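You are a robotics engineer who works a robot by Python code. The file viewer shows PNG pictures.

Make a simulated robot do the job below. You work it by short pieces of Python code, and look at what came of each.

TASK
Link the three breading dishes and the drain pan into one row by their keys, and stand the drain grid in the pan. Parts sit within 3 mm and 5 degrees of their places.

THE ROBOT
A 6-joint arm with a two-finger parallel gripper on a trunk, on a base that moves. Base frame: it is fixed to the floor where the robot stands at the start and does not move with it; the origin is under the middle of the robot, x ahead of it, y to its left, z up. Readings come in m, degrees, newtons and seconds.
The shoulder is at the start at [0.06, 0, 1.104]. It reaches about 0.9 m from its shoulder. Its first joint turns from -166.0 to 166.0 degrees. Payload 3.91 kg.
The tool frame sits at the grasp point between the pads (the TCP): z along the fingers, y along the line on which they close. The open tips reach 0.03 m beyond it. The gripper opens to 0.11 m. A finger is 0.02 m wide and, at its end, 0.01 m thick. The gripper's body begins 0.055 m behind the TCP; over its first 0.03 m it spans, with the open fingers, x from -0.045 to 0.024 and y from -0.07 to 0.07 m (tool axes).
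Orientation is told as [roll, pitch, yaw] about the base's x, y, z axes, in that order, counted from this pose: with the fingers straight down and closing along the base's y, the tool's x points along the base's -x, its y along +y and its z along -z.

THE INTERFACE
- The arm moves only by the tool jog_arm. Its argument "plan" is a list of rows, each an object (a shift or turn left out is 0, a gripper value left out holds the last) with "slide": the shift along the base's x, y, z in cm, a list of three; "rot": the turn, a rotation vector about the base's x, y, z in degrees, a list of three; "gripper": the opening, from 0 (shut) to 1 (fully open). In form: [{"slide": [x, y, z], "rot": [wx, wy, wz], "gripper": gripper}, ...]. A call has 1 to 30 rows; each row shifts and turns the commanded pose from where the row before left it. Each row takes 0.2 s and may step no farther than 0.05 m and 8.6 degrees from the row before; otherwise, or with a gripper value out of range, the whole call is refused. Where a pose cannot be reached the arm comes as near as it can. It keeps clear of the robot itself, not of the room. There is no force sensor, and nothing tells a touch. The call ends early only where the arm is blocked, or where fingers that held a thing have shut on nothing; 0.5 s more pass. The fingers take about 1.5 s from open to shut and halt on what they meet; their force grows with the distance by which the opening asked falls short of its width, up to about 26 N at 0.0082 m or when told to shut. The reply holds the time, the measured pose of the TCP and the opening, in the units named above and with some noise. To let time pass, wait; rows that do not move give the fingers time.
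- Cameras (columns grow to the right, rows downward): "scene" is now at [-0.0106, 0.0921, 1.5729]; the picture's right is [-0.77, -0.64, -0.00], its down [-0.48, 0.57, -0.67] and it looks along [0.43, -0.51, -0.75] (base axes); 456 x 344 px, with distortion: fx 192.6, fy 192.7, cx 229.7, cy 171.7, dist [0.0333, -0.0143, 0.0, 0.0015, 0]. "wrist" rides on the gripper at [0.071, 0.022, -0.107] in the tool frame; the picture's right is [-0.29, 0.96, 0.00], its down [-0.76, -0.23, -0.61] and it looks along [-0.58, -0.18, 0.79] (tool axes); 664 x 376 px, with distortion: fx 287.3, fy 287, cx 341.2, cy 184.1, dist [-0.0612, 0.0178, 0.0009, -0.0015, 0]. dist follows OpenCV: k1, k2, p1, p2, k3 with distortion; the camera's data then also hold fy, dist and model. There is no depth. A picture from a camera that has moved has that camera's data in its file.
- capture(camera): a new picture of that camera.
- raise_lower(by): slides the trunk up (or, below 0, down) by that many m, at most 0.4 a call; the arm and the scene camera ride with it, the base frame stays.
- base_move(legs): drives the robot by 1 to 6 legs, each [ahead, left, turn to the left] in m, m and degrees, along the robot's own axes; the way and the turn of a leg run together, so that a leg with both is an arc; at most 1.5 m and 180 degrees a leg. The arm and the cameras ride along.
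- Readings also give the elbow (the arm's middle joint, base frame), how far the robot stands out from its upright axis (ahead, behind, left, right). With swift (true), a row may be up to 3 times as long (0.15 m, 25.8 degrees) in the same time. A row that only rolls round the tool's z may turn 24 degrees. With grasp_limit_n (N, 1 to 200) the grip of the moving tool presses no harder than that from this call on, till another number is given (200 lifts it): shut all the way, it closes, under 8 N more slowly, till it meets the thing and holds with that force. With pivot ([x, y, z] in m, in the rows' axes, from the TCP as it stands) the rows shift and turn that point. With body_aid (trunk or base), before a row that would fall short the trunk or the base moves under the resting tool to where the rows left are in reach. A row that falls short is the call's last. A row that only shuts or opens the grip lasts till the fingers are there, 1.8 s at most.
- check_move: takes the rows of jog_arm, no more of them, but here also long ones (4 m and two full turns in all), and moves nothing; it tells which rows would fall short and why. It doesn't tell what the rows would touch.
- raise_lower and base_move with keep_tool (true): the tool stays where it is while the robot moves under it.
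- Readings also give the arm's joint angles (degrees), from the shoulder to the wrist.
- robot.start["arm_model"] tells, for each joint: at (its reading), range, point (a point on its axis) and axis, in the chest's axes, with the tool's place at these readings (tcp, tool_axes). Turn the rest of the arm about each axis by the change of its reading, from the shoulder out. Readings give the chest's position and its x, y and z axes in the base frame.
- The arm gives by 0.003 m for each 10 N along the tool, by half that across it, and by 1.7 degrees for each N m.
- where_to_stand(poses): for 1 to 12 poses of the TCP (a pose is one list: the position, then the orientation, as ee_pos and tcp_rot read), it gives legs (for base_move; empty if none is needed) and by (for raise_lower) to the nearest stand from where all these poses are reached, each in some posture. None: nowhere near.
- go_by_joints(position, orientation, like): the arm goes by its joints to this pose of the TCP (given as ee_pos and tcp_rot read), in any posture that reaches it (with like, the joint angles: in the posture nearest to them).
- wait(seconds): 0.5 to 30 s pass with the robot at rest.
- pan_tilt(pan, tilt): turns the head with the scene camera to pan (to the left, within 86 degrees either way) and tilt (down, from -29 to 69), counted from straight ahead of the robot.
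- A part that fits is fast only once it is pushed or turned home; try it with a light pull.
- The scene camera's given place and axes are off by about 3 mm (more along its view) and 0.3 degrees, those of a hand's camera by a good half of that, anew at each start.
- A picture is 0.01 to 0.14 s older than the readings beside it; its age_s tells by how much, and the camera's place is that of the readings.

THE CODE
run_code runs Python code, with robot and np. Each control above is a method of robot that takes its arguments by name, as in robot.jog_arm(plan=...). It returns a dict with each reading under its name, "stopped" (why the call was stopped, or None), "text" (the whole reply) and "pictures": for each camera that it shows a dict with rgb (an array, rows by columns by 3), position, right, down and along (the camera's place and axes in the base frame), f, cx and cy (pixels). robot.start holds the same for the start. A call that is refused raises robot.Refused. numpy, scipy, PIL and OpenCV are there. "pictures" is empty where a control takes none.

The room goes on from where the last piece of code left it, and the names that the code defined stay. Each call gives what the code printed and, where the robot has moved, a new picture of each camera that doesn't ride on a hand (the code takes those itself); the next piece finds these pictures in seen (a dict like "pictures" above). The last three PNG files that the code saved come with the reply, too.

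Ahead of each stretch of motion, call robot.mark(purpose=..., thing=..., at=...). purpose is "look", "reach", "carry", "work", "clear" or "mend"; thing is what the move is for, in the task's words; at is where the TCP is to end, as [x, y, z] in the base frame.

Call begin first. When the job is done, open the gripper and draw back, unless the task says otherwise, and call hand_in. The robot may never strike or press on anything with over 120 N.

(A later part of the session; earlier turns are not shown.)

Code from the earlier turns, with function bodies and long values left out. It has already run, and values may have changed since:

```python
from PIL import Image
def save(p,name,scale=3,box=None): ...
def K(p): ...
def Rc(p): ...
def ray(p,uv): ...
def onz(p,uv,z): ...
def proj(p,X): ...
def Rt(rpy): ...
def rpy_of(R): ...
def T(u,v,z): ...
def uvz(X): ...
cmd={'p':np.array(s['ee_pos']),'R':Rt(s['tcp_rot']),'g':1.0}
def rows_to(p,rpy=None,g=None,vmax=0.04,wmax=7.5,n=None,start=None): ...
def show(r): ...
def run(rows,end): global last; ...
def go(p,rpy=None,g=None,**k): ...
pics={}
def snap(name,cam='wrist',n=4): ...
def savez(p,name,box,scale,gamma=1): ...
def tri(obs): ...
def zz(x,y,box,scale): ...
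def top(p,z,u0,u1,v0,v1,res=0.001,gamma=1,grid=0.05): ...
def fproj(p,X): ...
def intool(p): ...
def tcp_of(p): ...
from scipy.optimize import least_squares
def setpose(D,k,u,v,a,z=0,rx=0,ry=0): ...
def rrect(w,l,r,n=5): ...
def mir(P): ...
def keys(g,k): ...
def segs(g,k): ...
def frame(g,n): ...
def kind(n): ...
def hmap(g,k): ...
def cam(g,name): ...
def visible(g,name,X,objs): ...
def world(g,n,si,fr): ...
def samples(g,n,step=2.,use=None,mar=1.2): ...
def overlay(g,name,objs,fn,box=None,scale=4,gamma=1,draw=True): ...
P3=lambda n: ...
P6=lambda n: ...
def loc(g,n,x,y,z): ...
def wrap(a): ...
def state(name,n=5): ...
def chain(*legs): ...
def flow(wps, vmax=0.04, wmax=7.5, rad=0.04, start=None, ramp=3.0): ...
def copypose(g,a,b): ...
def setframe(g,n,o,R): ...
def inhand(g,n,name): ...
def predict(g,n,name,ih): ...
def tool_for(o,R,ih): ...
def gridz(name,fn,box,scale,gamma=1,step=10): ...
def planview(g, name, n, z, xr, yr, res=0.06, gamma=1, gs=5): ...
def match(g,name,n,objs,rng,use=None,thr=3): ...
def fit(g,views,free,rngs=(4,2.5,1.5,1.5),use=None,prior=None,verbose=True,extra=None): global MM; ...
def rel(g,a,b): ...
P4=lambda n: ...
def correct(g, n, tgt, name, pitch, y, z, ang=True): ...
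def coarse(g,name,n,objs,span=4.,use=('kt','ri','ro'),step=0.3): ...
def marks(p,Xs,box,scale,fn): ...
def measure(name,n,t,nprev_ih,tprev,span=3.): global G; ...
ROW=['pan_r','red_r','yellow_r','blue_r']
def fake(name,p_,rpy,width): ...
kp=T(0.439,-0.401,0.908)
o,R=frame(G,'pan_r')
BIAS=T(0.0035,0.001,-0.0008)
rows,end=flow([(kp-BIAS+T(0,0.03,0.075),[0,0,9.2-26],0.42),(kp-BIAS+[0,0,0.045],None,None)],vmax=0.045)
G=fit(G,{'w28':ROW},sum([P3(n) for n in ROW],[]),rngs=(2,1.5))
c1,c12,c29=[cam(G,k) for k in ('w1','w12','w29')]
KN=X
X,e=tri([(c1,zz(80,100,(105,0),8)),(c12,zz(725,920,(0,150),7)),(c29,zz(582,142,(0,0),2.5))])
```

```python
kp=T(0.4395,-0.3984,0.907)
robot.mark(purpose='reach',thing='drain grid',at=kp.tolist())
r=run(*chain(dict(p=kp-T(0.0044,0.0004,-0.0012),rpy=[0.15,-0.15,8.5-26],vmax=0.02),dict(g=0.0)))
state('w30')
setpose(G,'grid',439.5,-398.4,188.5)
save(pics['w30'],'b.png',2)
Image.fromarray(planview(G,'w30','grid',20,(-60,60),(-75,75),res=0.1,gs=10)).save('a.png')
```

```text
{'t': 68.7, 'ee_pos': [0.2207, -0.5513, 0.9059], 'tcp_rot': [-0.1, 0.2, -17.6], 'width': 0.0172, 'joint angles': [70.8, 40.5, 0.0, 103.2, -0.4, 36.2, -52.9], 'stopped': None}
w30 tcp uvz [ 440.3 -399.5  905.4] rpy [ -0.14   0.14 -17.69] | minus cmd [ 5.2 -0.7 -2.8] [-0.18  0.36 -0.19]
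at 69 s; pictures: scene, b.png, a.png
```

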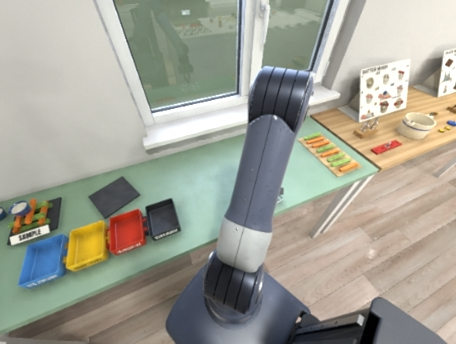

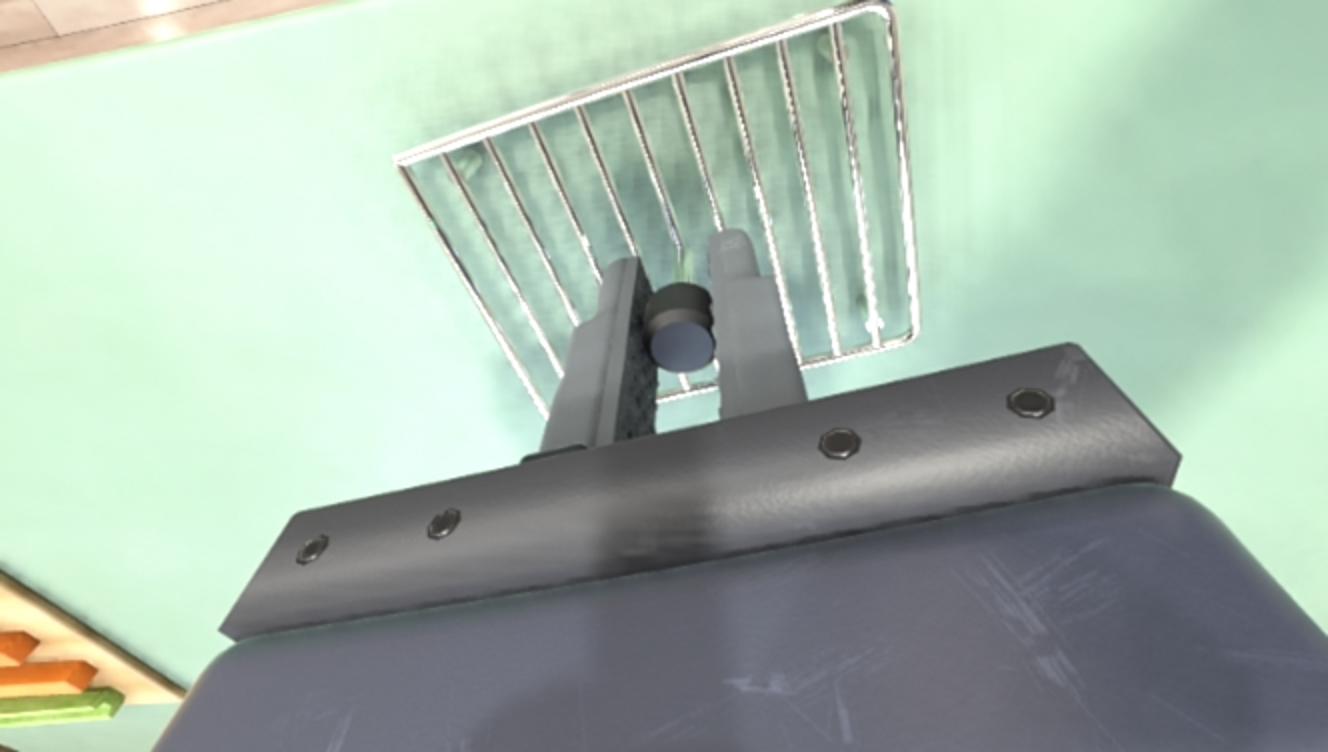

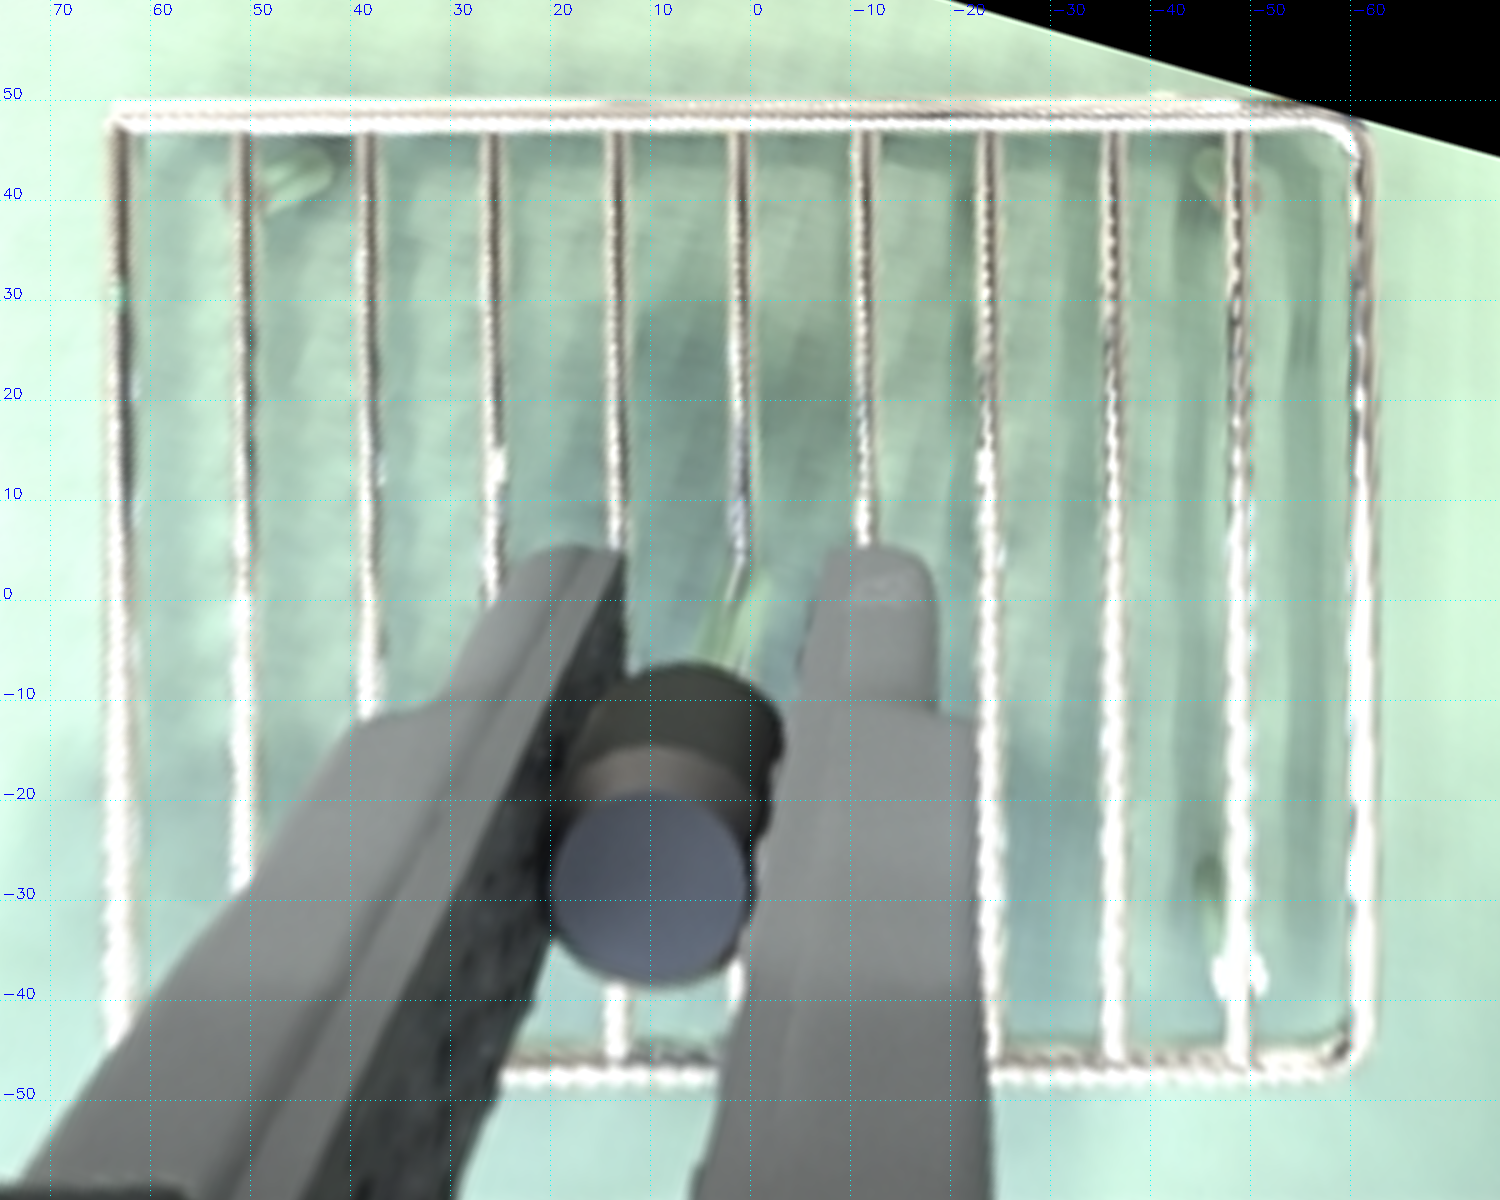

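```python
q=uvz(loc(G,'grid',0.9,1.0,0))*1000; setpose(G,'grid',q[0],q[1],188.45)
ig=inhand(G,'grid','w30'); print(ig)
o,R=frame(G,'pan_r'); tp,trpy=tool_for(loc(G,'pan_r',0,0,34),R,ig); print(uvz(tp),trpy)
tp=tp-T(0.0042,0.0008,-0.0012)
mid=tp.copy(); mid[2]=0.988
rows,end=flow([(cmd['p']+[0,0,0.07],None,None),(mid,trpy,None),(tp,None,None)],wmax=8.2)
print(len(rows),robot.check_move(plan=rows)['text'])
robot.mark(purpose='carry',thing='drain grid',at=(tp-[0,0,0.031]).tolist())
r=run(rows,end)
state('w31'); copypose(G,'pan_r','pan_20')
save(pics['w31'],'b.png',2.4)
Image.fromarray(np.vstack([planview(G,'w31','pan_20',z,(-62,62),(-80,80),res=0.125,gs=10,gamma=.6) for z in (43.5,54)])).save('a.png')
```

```text
(array([0.0014, 0.0003, 0.0599]), array([[ 1.    , -0.0024,  0.0025],
       [-0.0024, -1.    , -0.0024],
       [ 0.0025,  0.0024, -1.    ]]))
[0.5132 0.0253 0.9402] [-0.1353  0.1405 63.7262]
16 every row is in reach
{'t': 73.0, 'ee_pos': [0.4723, -0.2035, 0.9396], 'tcp_rot': [-0.3, 0.4, 63.5], 'width': 0.0172, 'joint angles': [2.8, 34.8, 0.0, 104.7, -0.7, 40.4, -65.8], 'stopped': None}
w31 tcp uvz [513.2  24.5 938.8] rpy [-0.25  0.43 63.6 ] | minus cmd [ 4.2  0.1 -2.6] [-0.31  0.03 -0.12]
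at 73 s; pictures: scene, b.png, a.png
```

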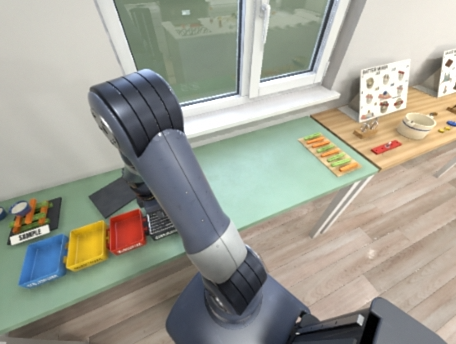

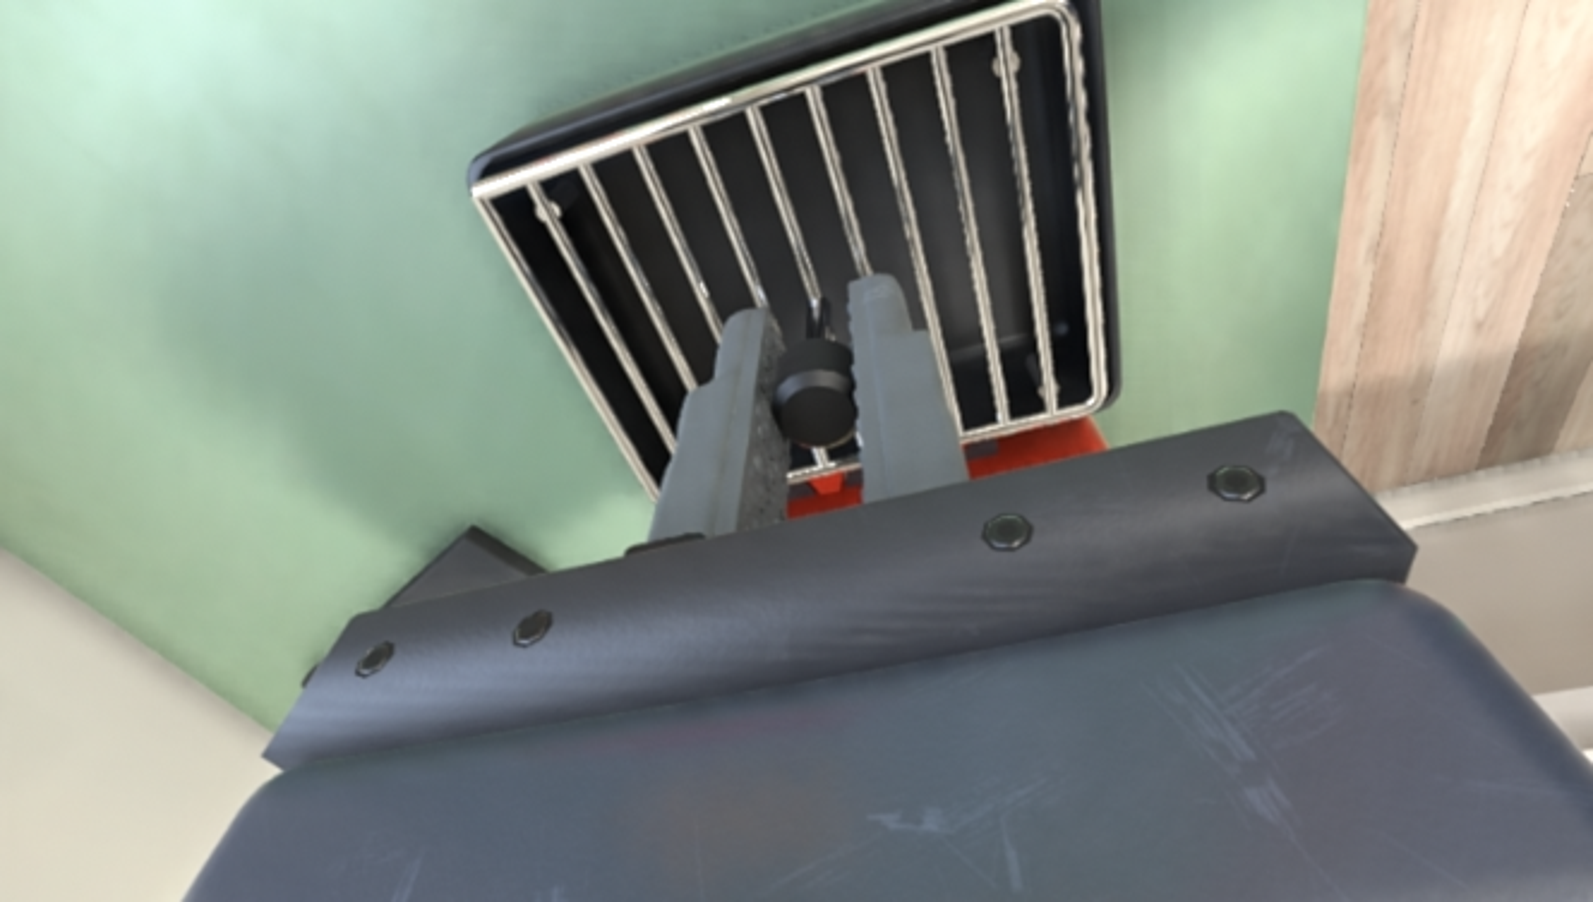

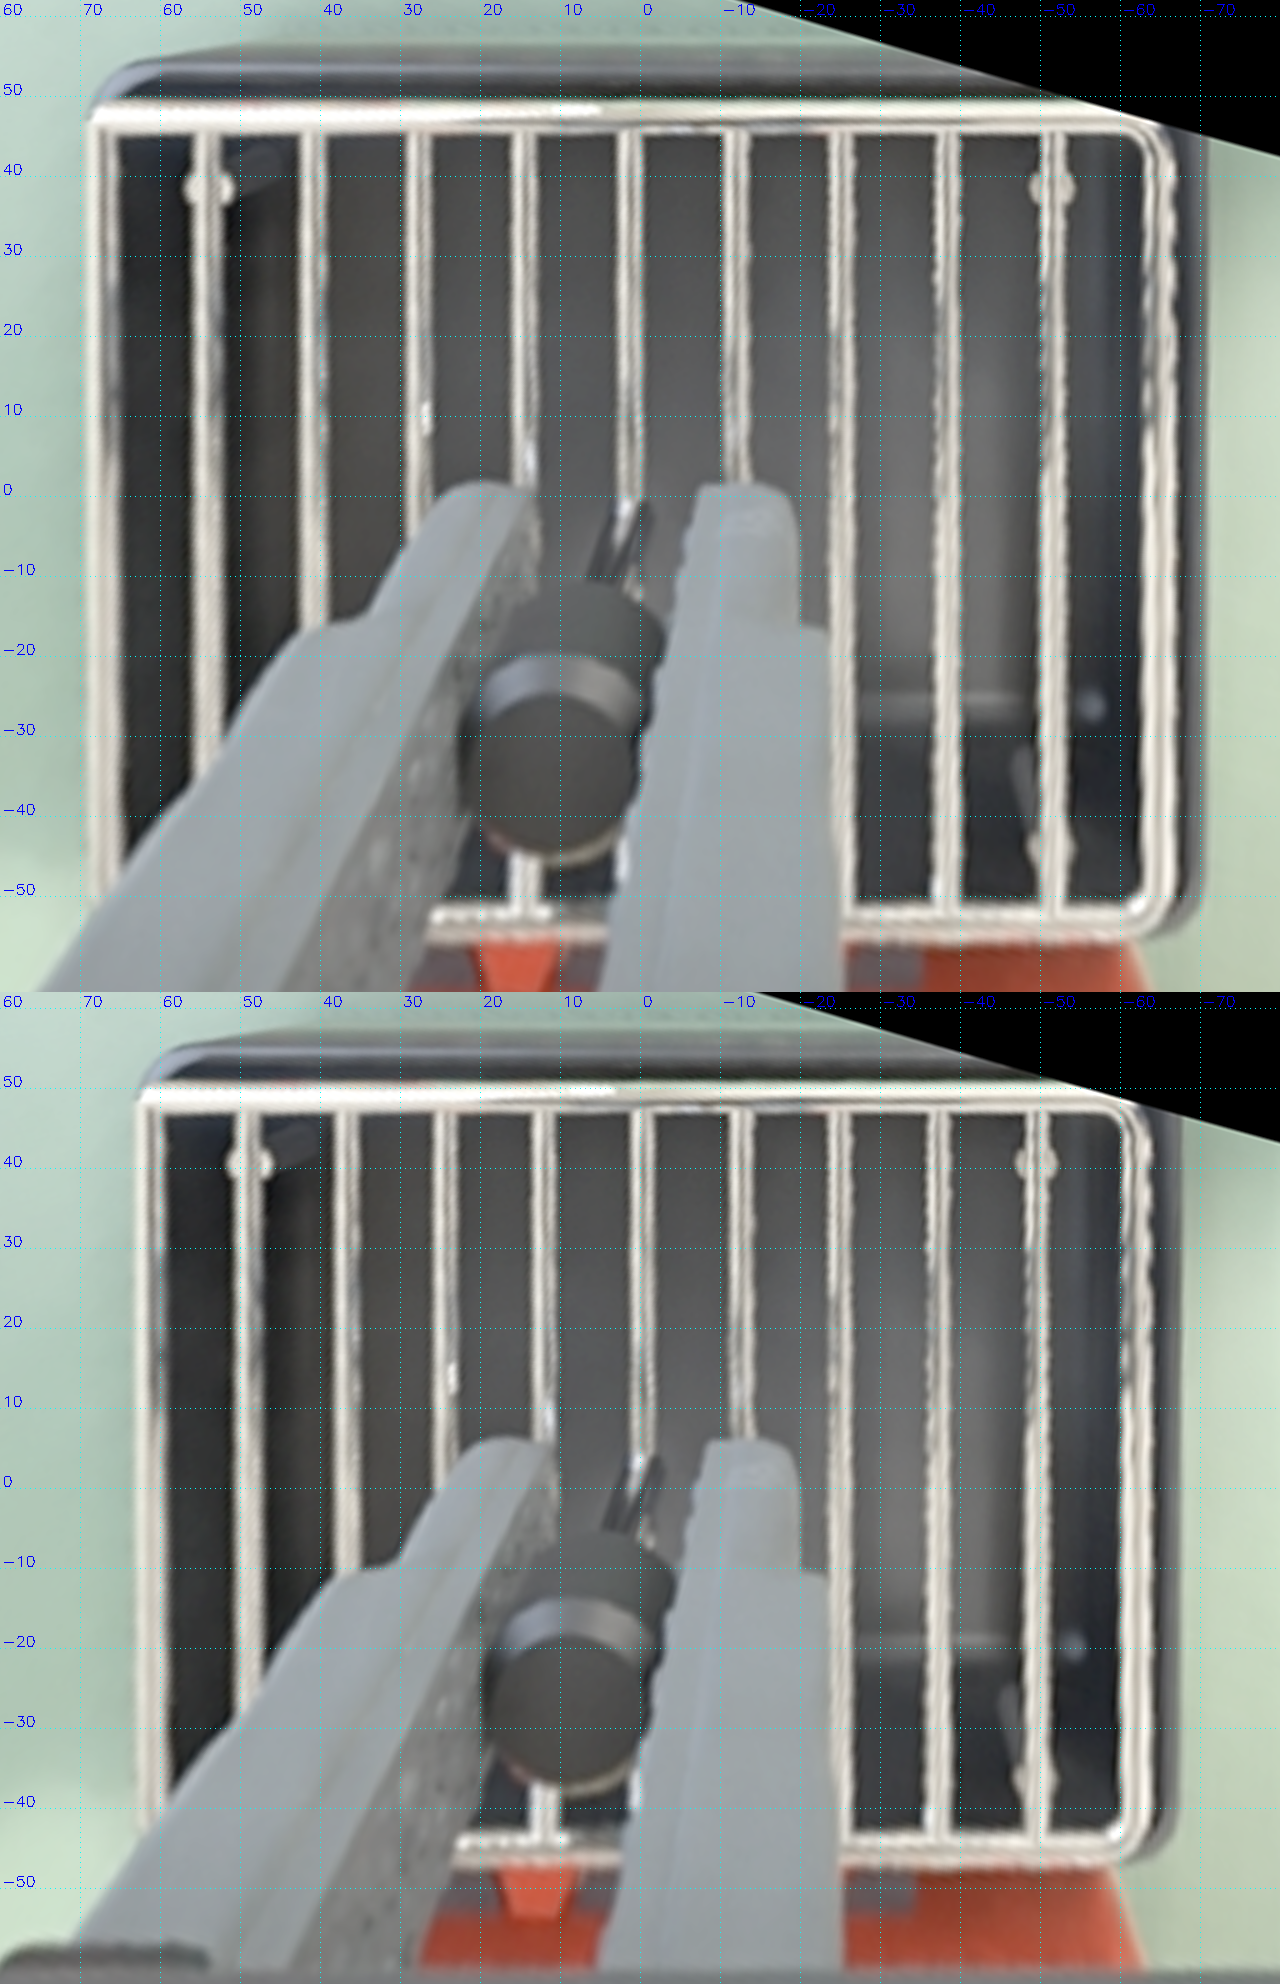

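```python
r=go(cmd['p']+T(0,0.0015,-0.027),vmax=0.009)
state('w32')
Image.fromarray(np.vstack([planview(G,'w32','pan_20',z,(-62,62),(-80,80),res=0.125,gs=10,gamma=.6) for z in (43.5,25.7)])).save('a.png')
```

```text
{'t': 74.2, 'ee_pos': [0.4729, -0.2018, 0.9201], 'tcp_rot': [-1.0, 0.5, 63.5], 'width': 0.0189, 'joint angles': [2.4, 37.6, 0.0, 105.4, -1.4, 36.2, -64.8], 'stopped': None}
w32 tcp uvz [513.7  26.8 918.8] rpy [-1.09  0.41 63.66] | minus cmd [4.6 0.8 4.5] [-0.66 -0.73 -0.06]
at 74 s; pictures: scene, a.png
```

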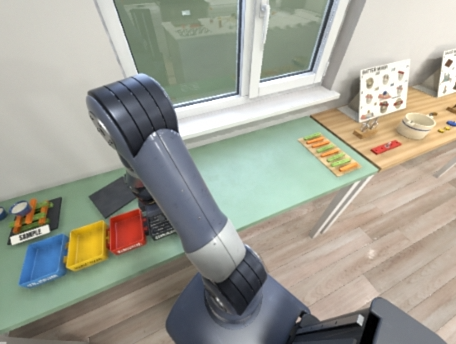

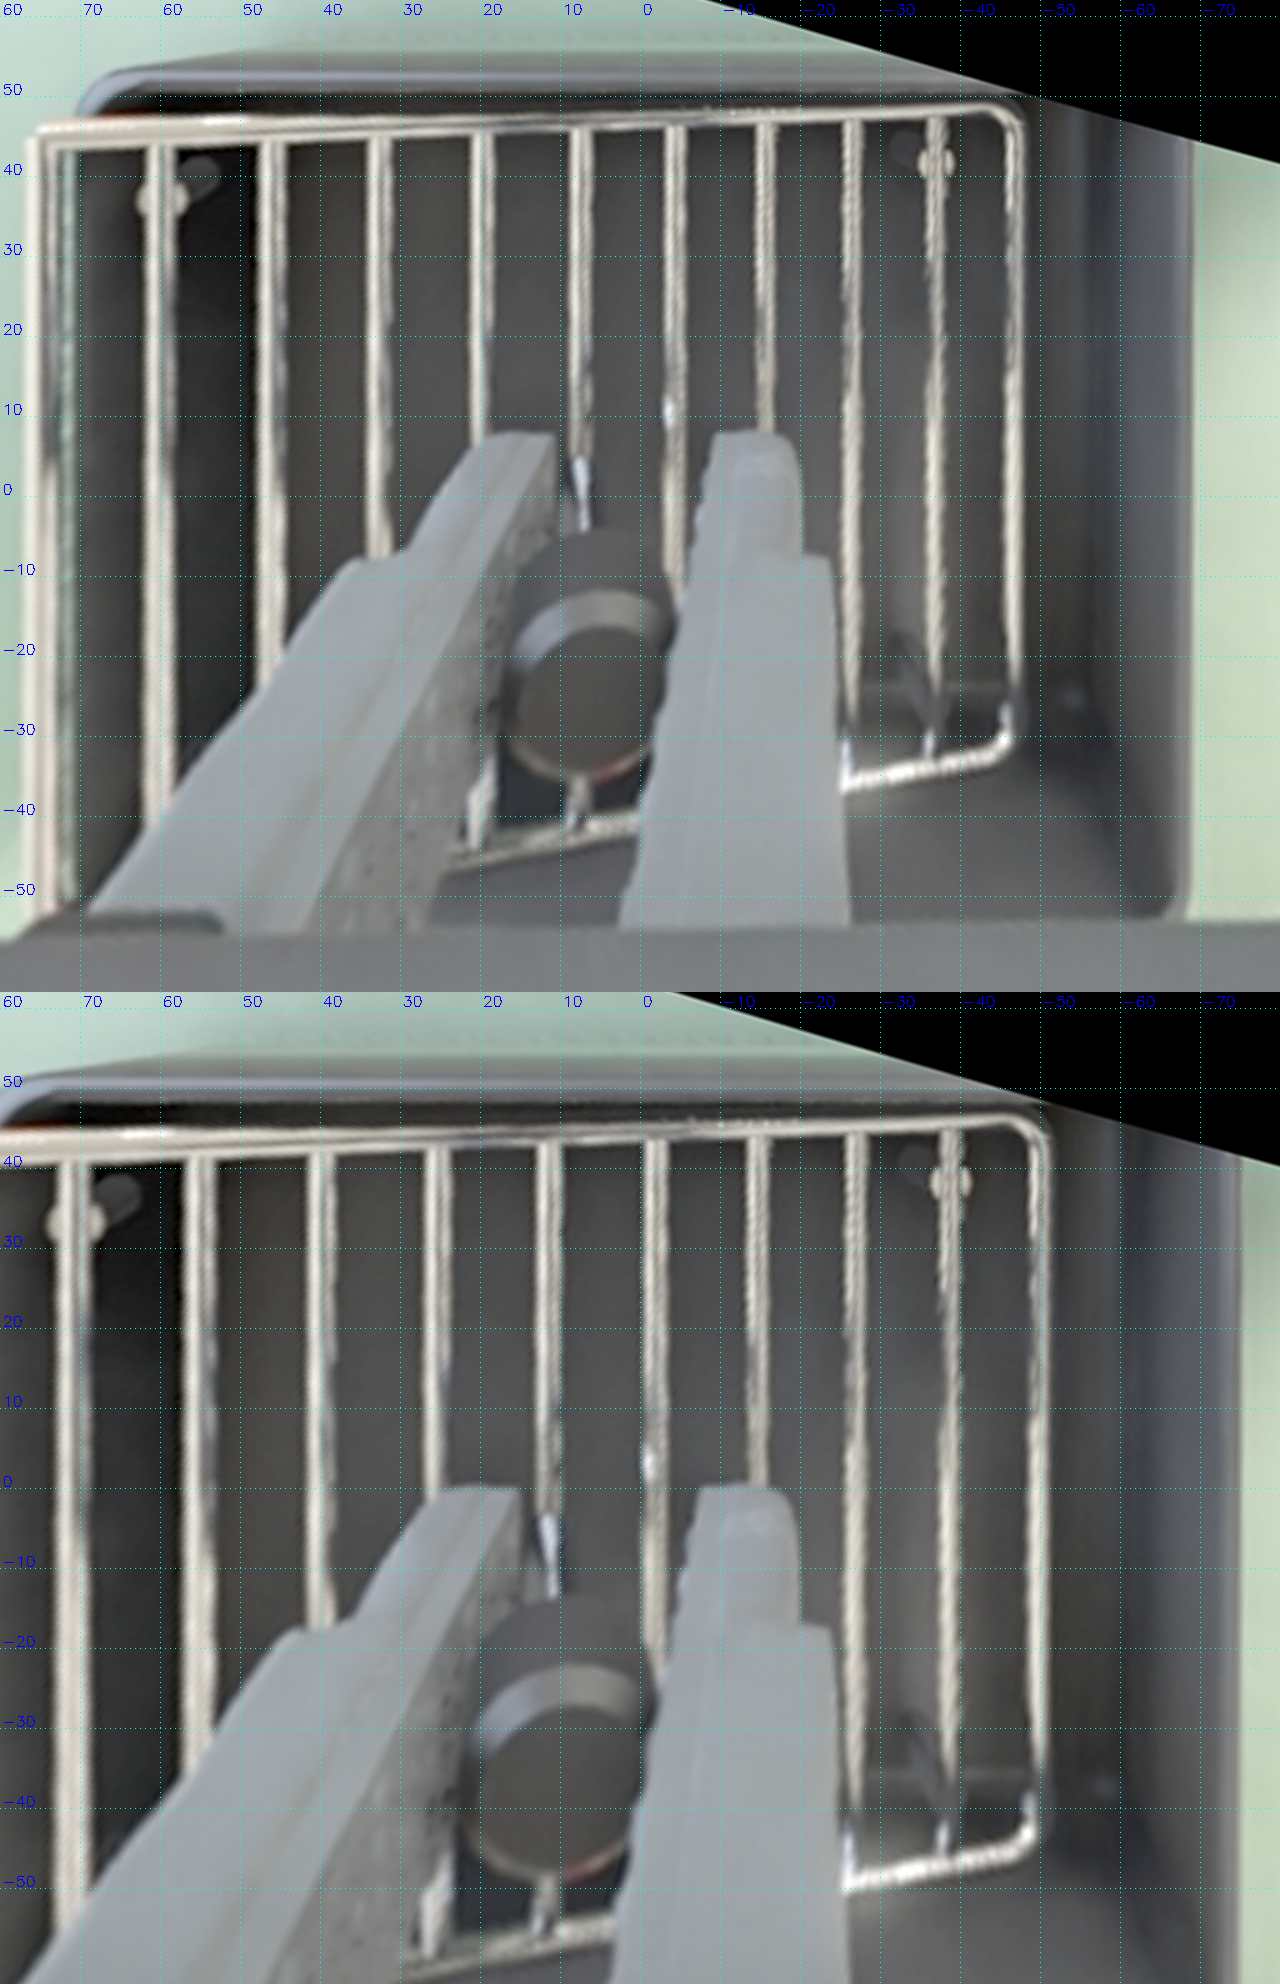

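```python
def pv2px(name,n,z,pts,x1=62,y1=80,res=0.125):
    return fproj(cam(G,name),[loc(G,n,x1-j*res,y1-i*res,z) for i,j in pts])
cols=[(42,134),(160,133),(273,130),(380,127),(483,124),(581,122),(675,119),(766,117),(853,114),(937,112)]
pts=cols+[(47,900),(156,800),(379,540),(850,785),(931,768),(578,828),(480,853),(1015,400)]
px=pv2px('w32','pan_20',43.5,pts)
ys=[62-12.4*i for i in range(10)]
Xm=np.array([(47.8,y,20) for y in ys]+[(np.nan,62,20),(np.nan,49.6,20),(np.nan,24.8,20),(-47.8,-37.2,20),(-47.8,-49.6,20),(-47.8,0,20),(-47.8,12.4,20),(np.nan,-62,20)])
def gridfit(name,px,Xm,x0):
    nn=np.isnan(Xm[:,0]); c=cam(G,name)
    def f(x):
        h=dict(G); setpose(h,'grid_t',*x[:6]); o,R=frame(h,'grid_t'); X=Xm.copy(); X[nn,0]=x[6:]
        return (fproj(c,X/1000@R.T+o)-px).ravel()
    o=least_squares(f,list(x0)+[0]*nn.sum()); setpose(G,'grid_t',*o.x[:6]); print(o.x[:6].round(2),'rms',o.fun.std().round(2))
gridfit('w32',px,Xm,[515,25,-90,10,10,0])
o,R=frame(G,'pan_20')
for c_ in ((47.8,62,20),(-47.8,62,20),(47.8,-62,20),(-47.8,-62,20),(40,49.6,0),(40,-49.6,0),(-40,-49.6,0),(0,0,55)): print(c_,((loc(G,'grid_t',*c_)-o)@R*1000).round(1))
savez(pics['w32'],'a.png',(140,0,500,240),4,0.55)
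savez(pics['w32'],'b.png',(150,50,250,130),12,0.55)
savez(pics['w28'],'c.png',(50,70,240,230),7,0.45)
```

```text
[527.3   25.17 -90.81  16.64  13.81  -1.34] rms 0.37
(47.8, 62, 20) [46.2 69.2 51.2]
(-47.8, 62, 20) [-49.4  70.3  48.9]
(47.8, -62, 20) [ 45.4 -51.3  21.6]
(-47.8, -62, 20) [-50.1 -50.1  19.3]
(40, 49.6, 0) [38.8 62.  28.6]
(40, -49.6, 0) [ 38.2 -34.4   4.9]
(-40, -49.6, 0) [-41.8 -33.4   3.1]
(0, 0, 55) [-2.9  1.2 69.2]
at 74 s; pictures: a.png, b.png, c.png
```

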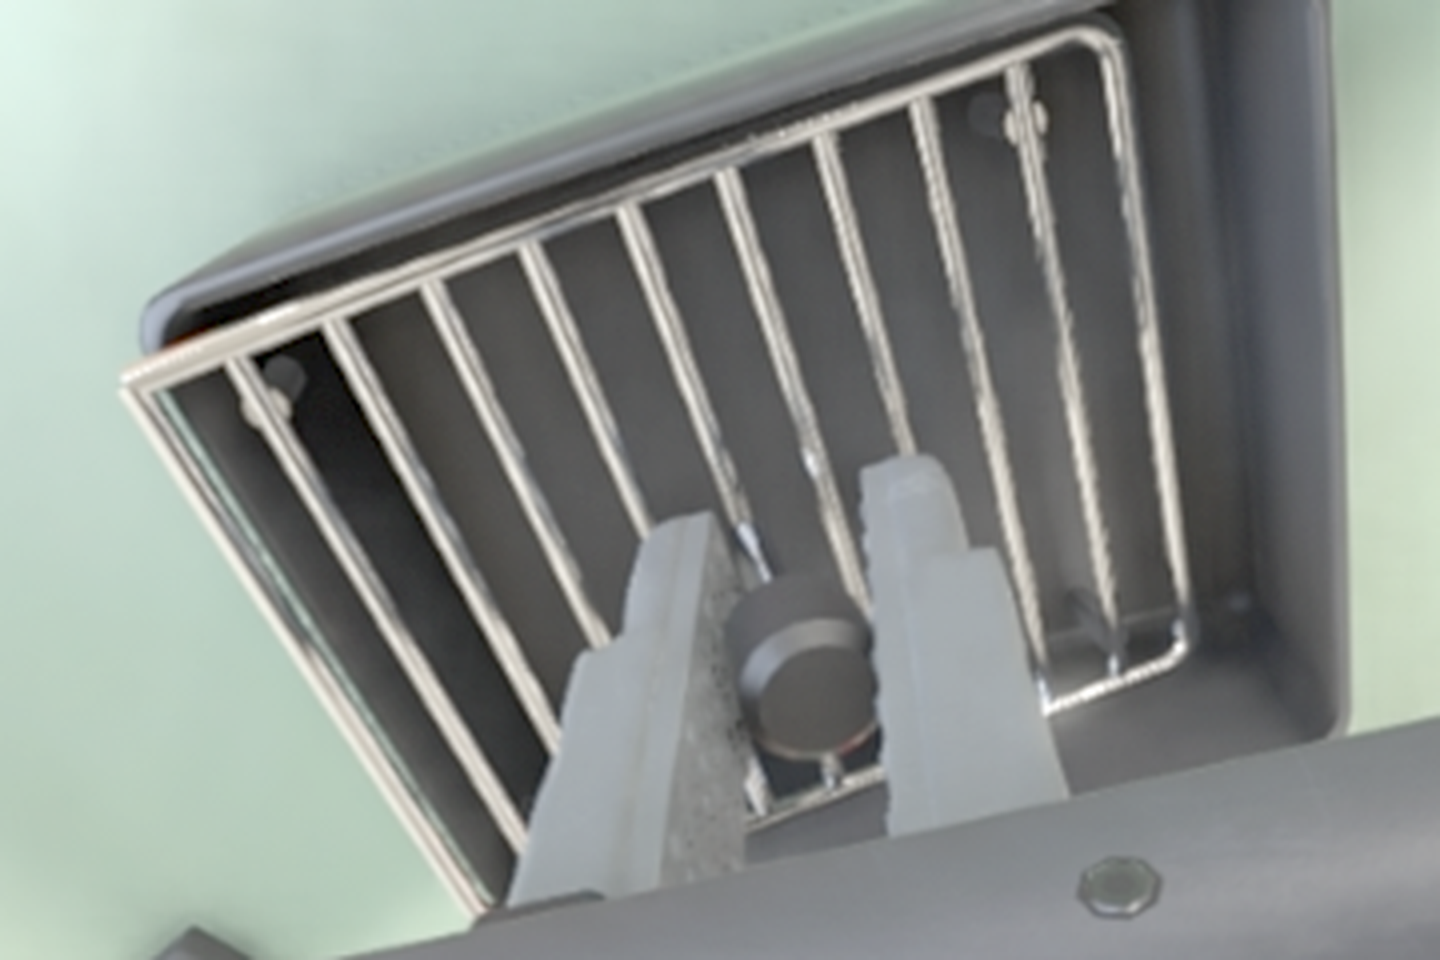

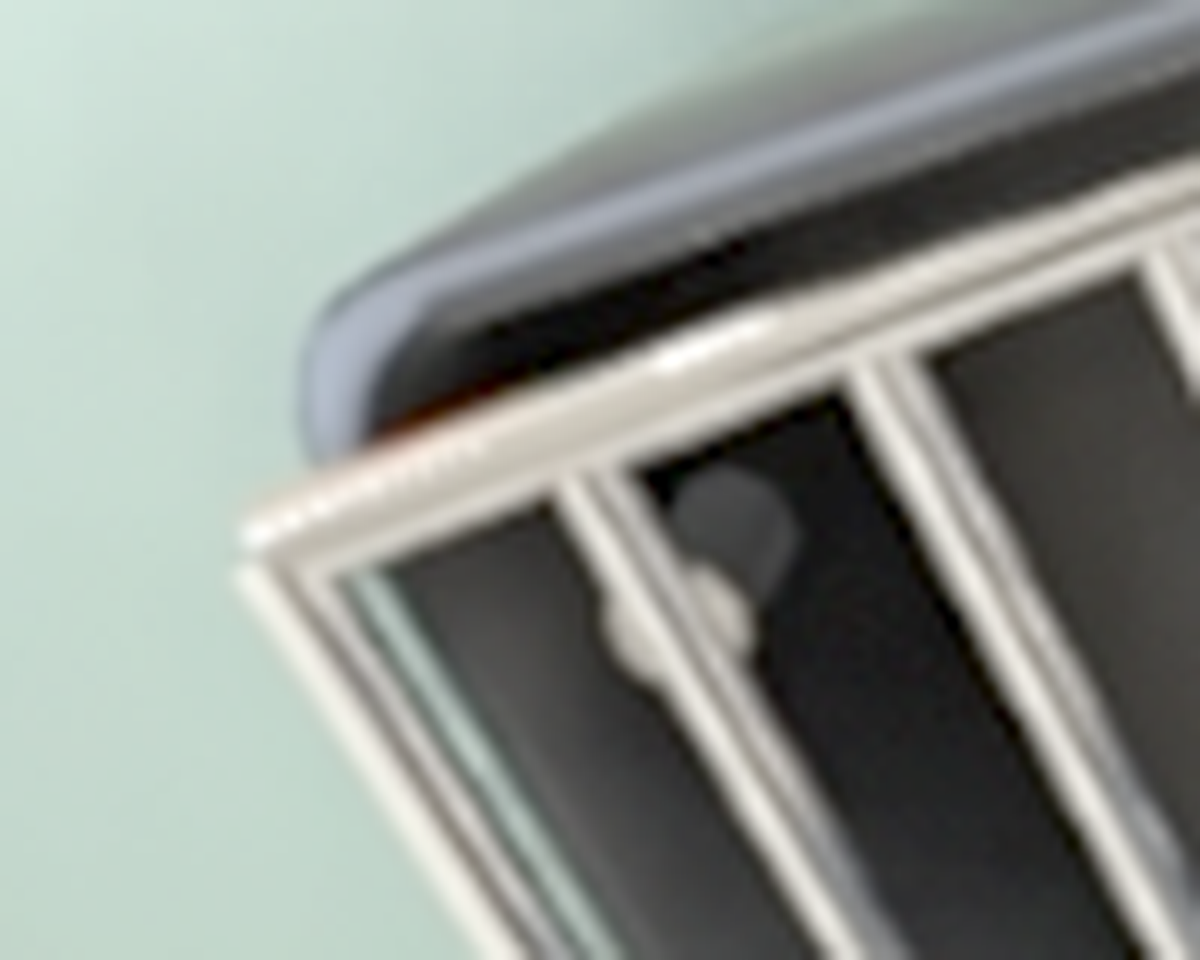

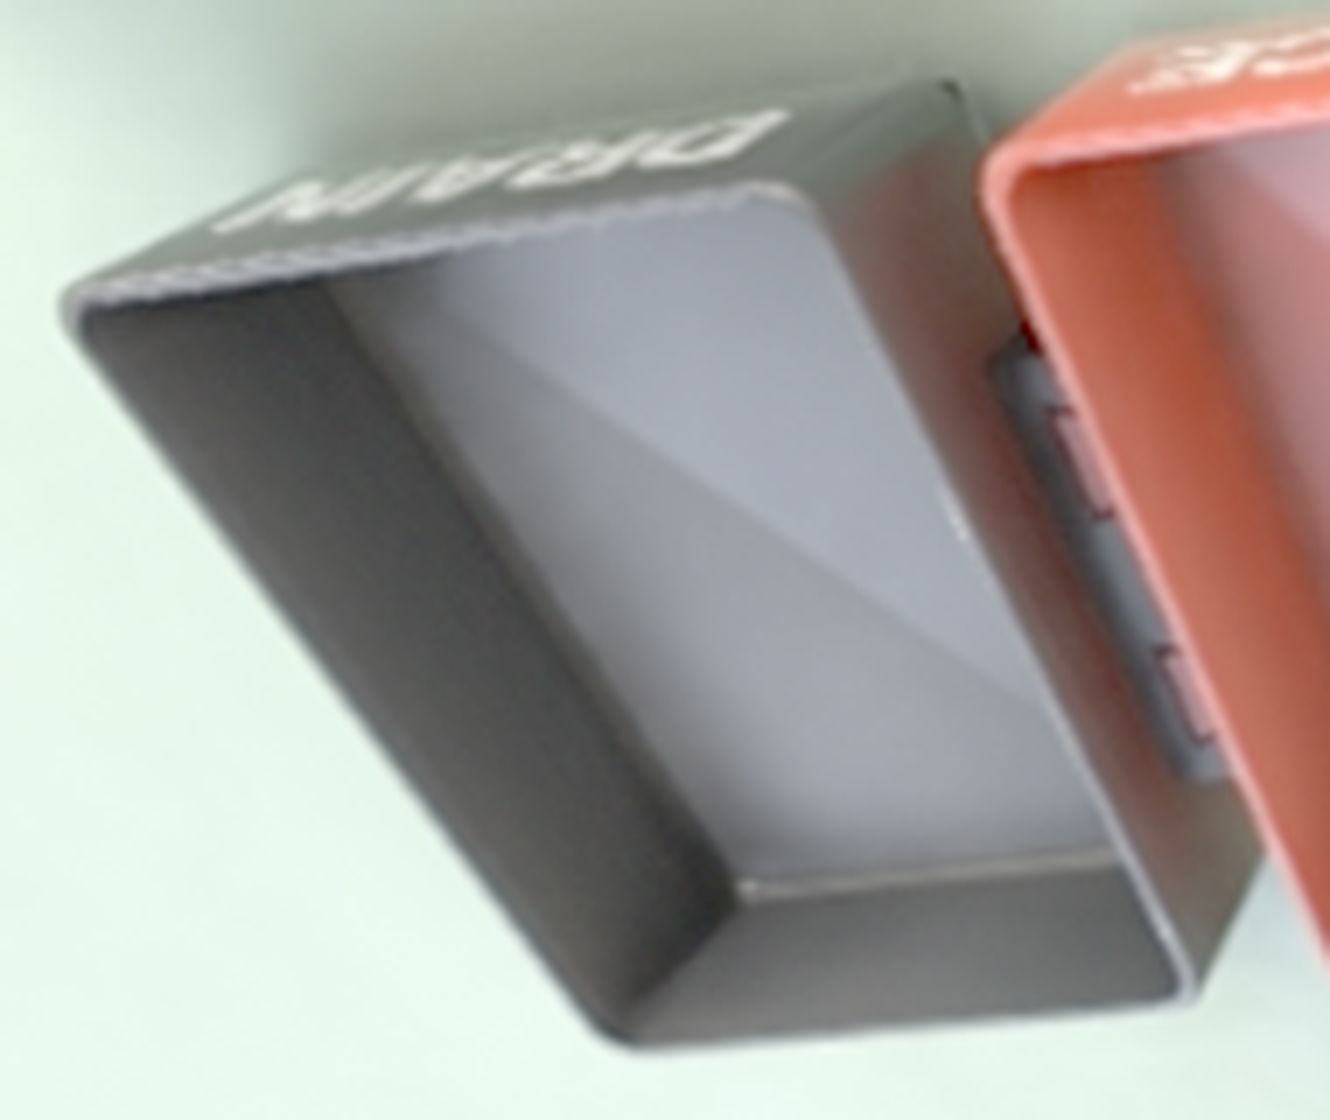

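```python
p_=cmd['p']+T(0,-0.0005,0.0105)
robot.mark(purpose='mend',thing='drain grid',at=p_.tolist())
r=go(p_,vmax=0.007)
state('w33')
savez(pics['w33'],'b.png',(140,0,500,240),4,0.55)
Image.fromarray(planview(G,'w33','pan_20',43.5,(-62,62),(-80,80),res=0.125,gs=10,gamma=.6)).save('a.png')
```

```text
{'t': 75.3, 'ee_pos': [0.4736, -0.203, 0.9233], 'tcp_rot': [-0.4, 0.4, 63.6], 'width': 0.0187, 'joint angles': [2.6, 37.1, 0.0, 105.0, -0.8, 37.7, -65.5], 'stopped': None}
w33 tcp uvz [513.6  26.1 923.1] rpy [-0.34  0.34 63.66] | minus cmd [ 4.6  0.7 -1.8] [-0.27 -0.1  -0.07]
at 75 s; pictures: scene, b.png, a.png
```

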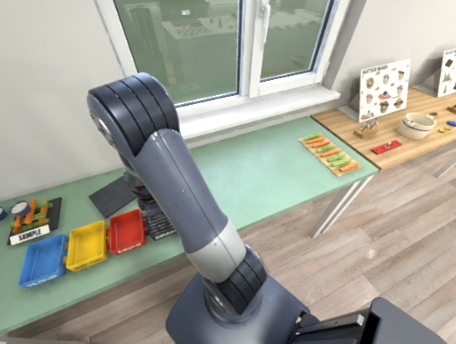

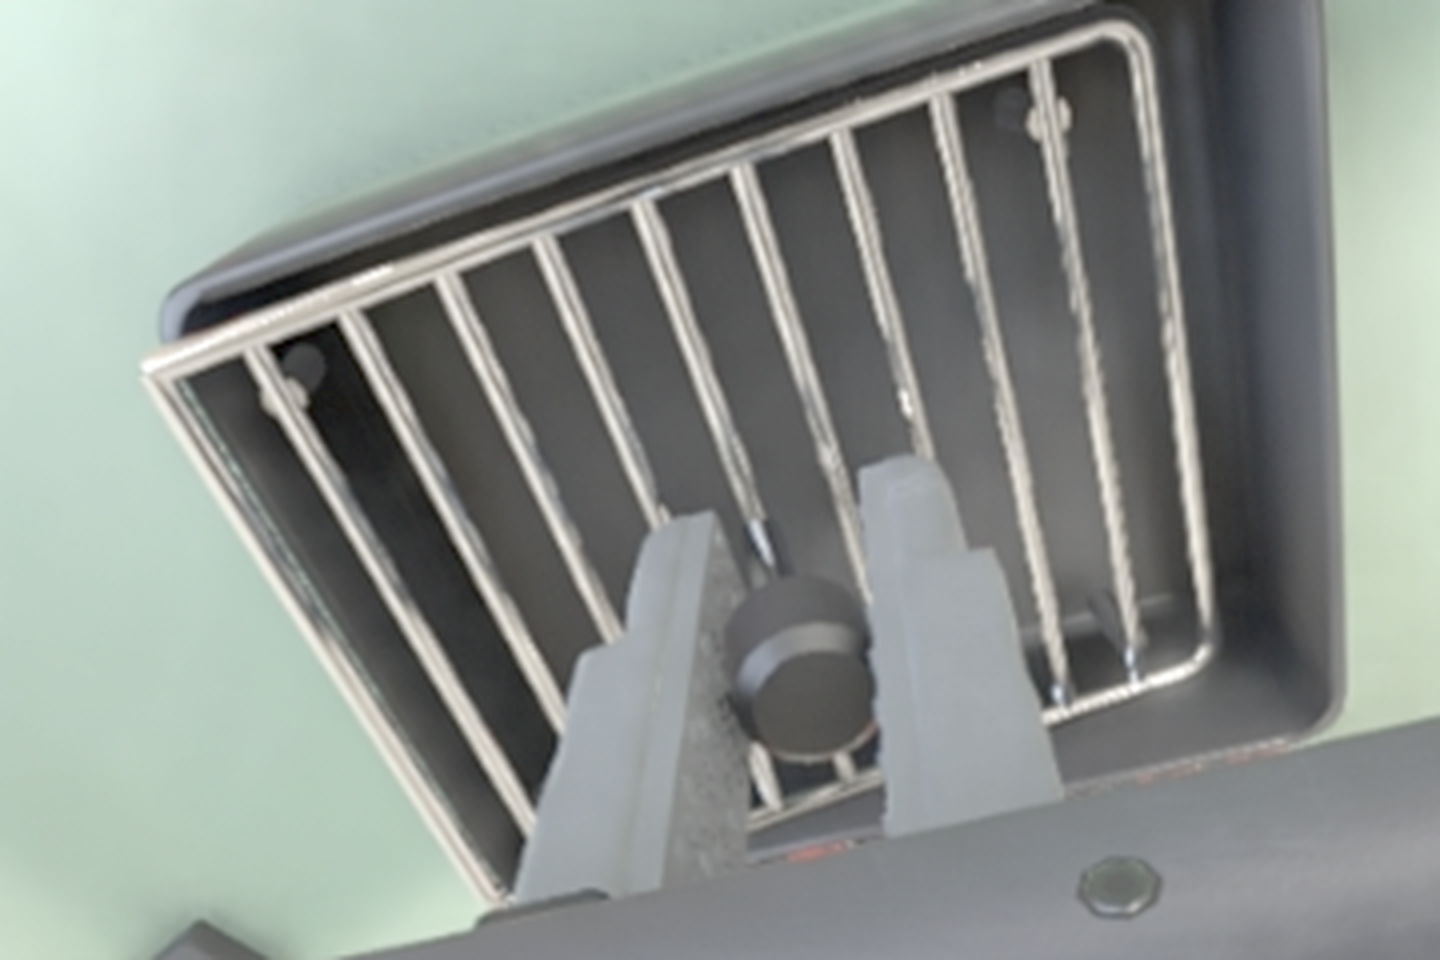

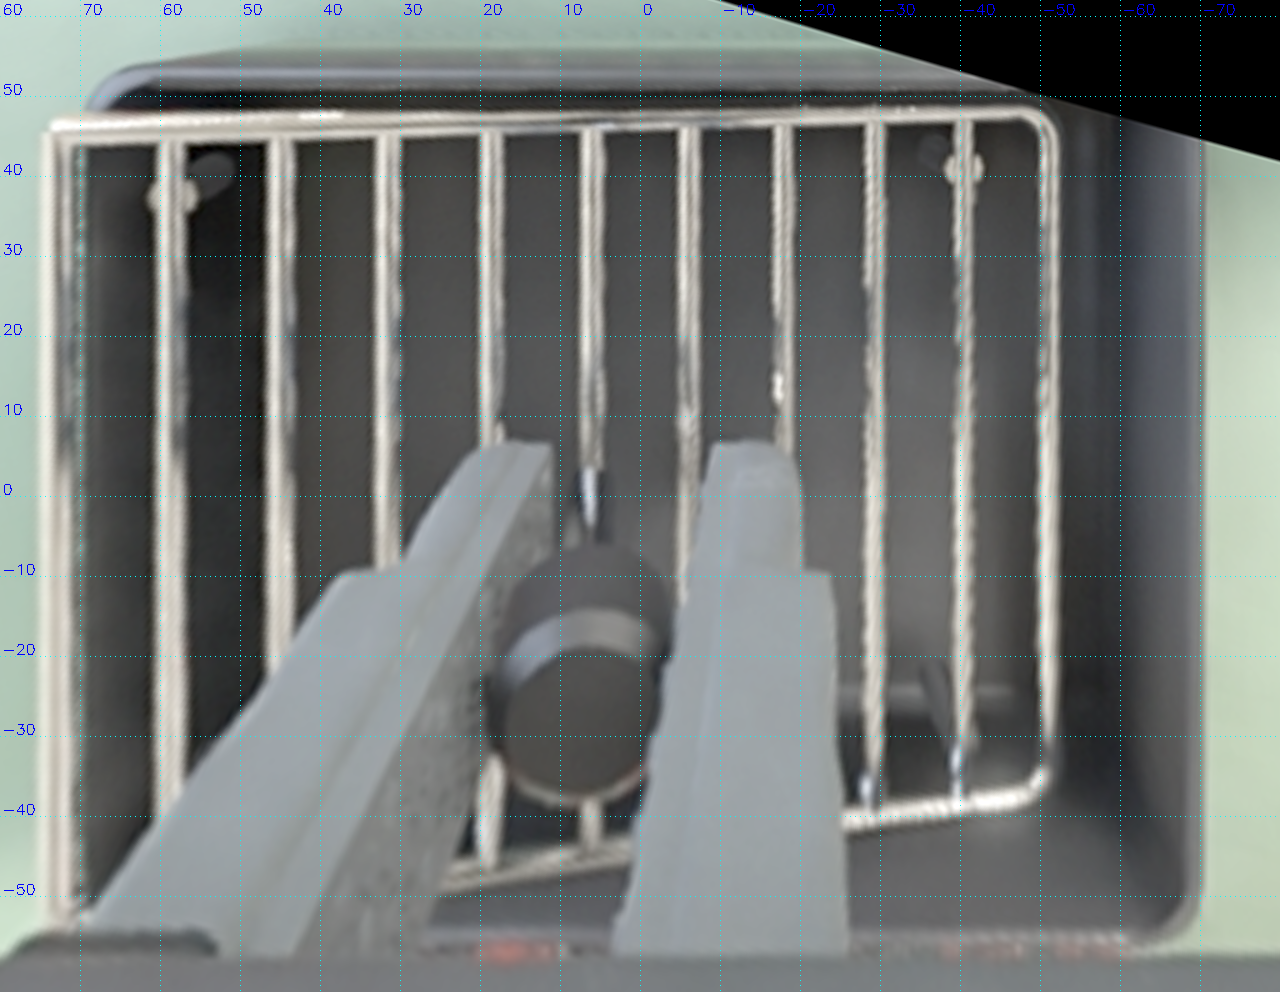

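```python
p_=cmd['p']+T(-0.0008,0,0.0135)
robot.mark(purpose='mend',thing='drain grid',at=p_.tolist())
r=go(p_,vmax=0.006)
state('w34')
savez(pics['w34'],'b.png',(140,0,500,240),4,0.55)
Image.fromarray(planview(G,'w34','pan_20',43.5,(-62,62),(-80,80),res=0.125,gs=10,gamma=.6)).save('a.png')
```

```text
{'t': 76.4, 'ee_pos': [0.4726, -0.2032, 0.9355], 'tcp_rot': [-0.2, 0.4, 63.4], 'width': 0.0172, 'joint angles': [2.6, 35.2, 0.0, 104.8, -0.7, 39.9, -65.6], 'stopped': None}
w34 tcp uvz [513.9  25.4 936.7] rpy [-0.31  0.45 63.61] | minus cmd [ 5.7 -0.1 -1.7] [-0.35 -0.02 -0.12]
at 76 s; pictures: scene, b.png, a.png
```

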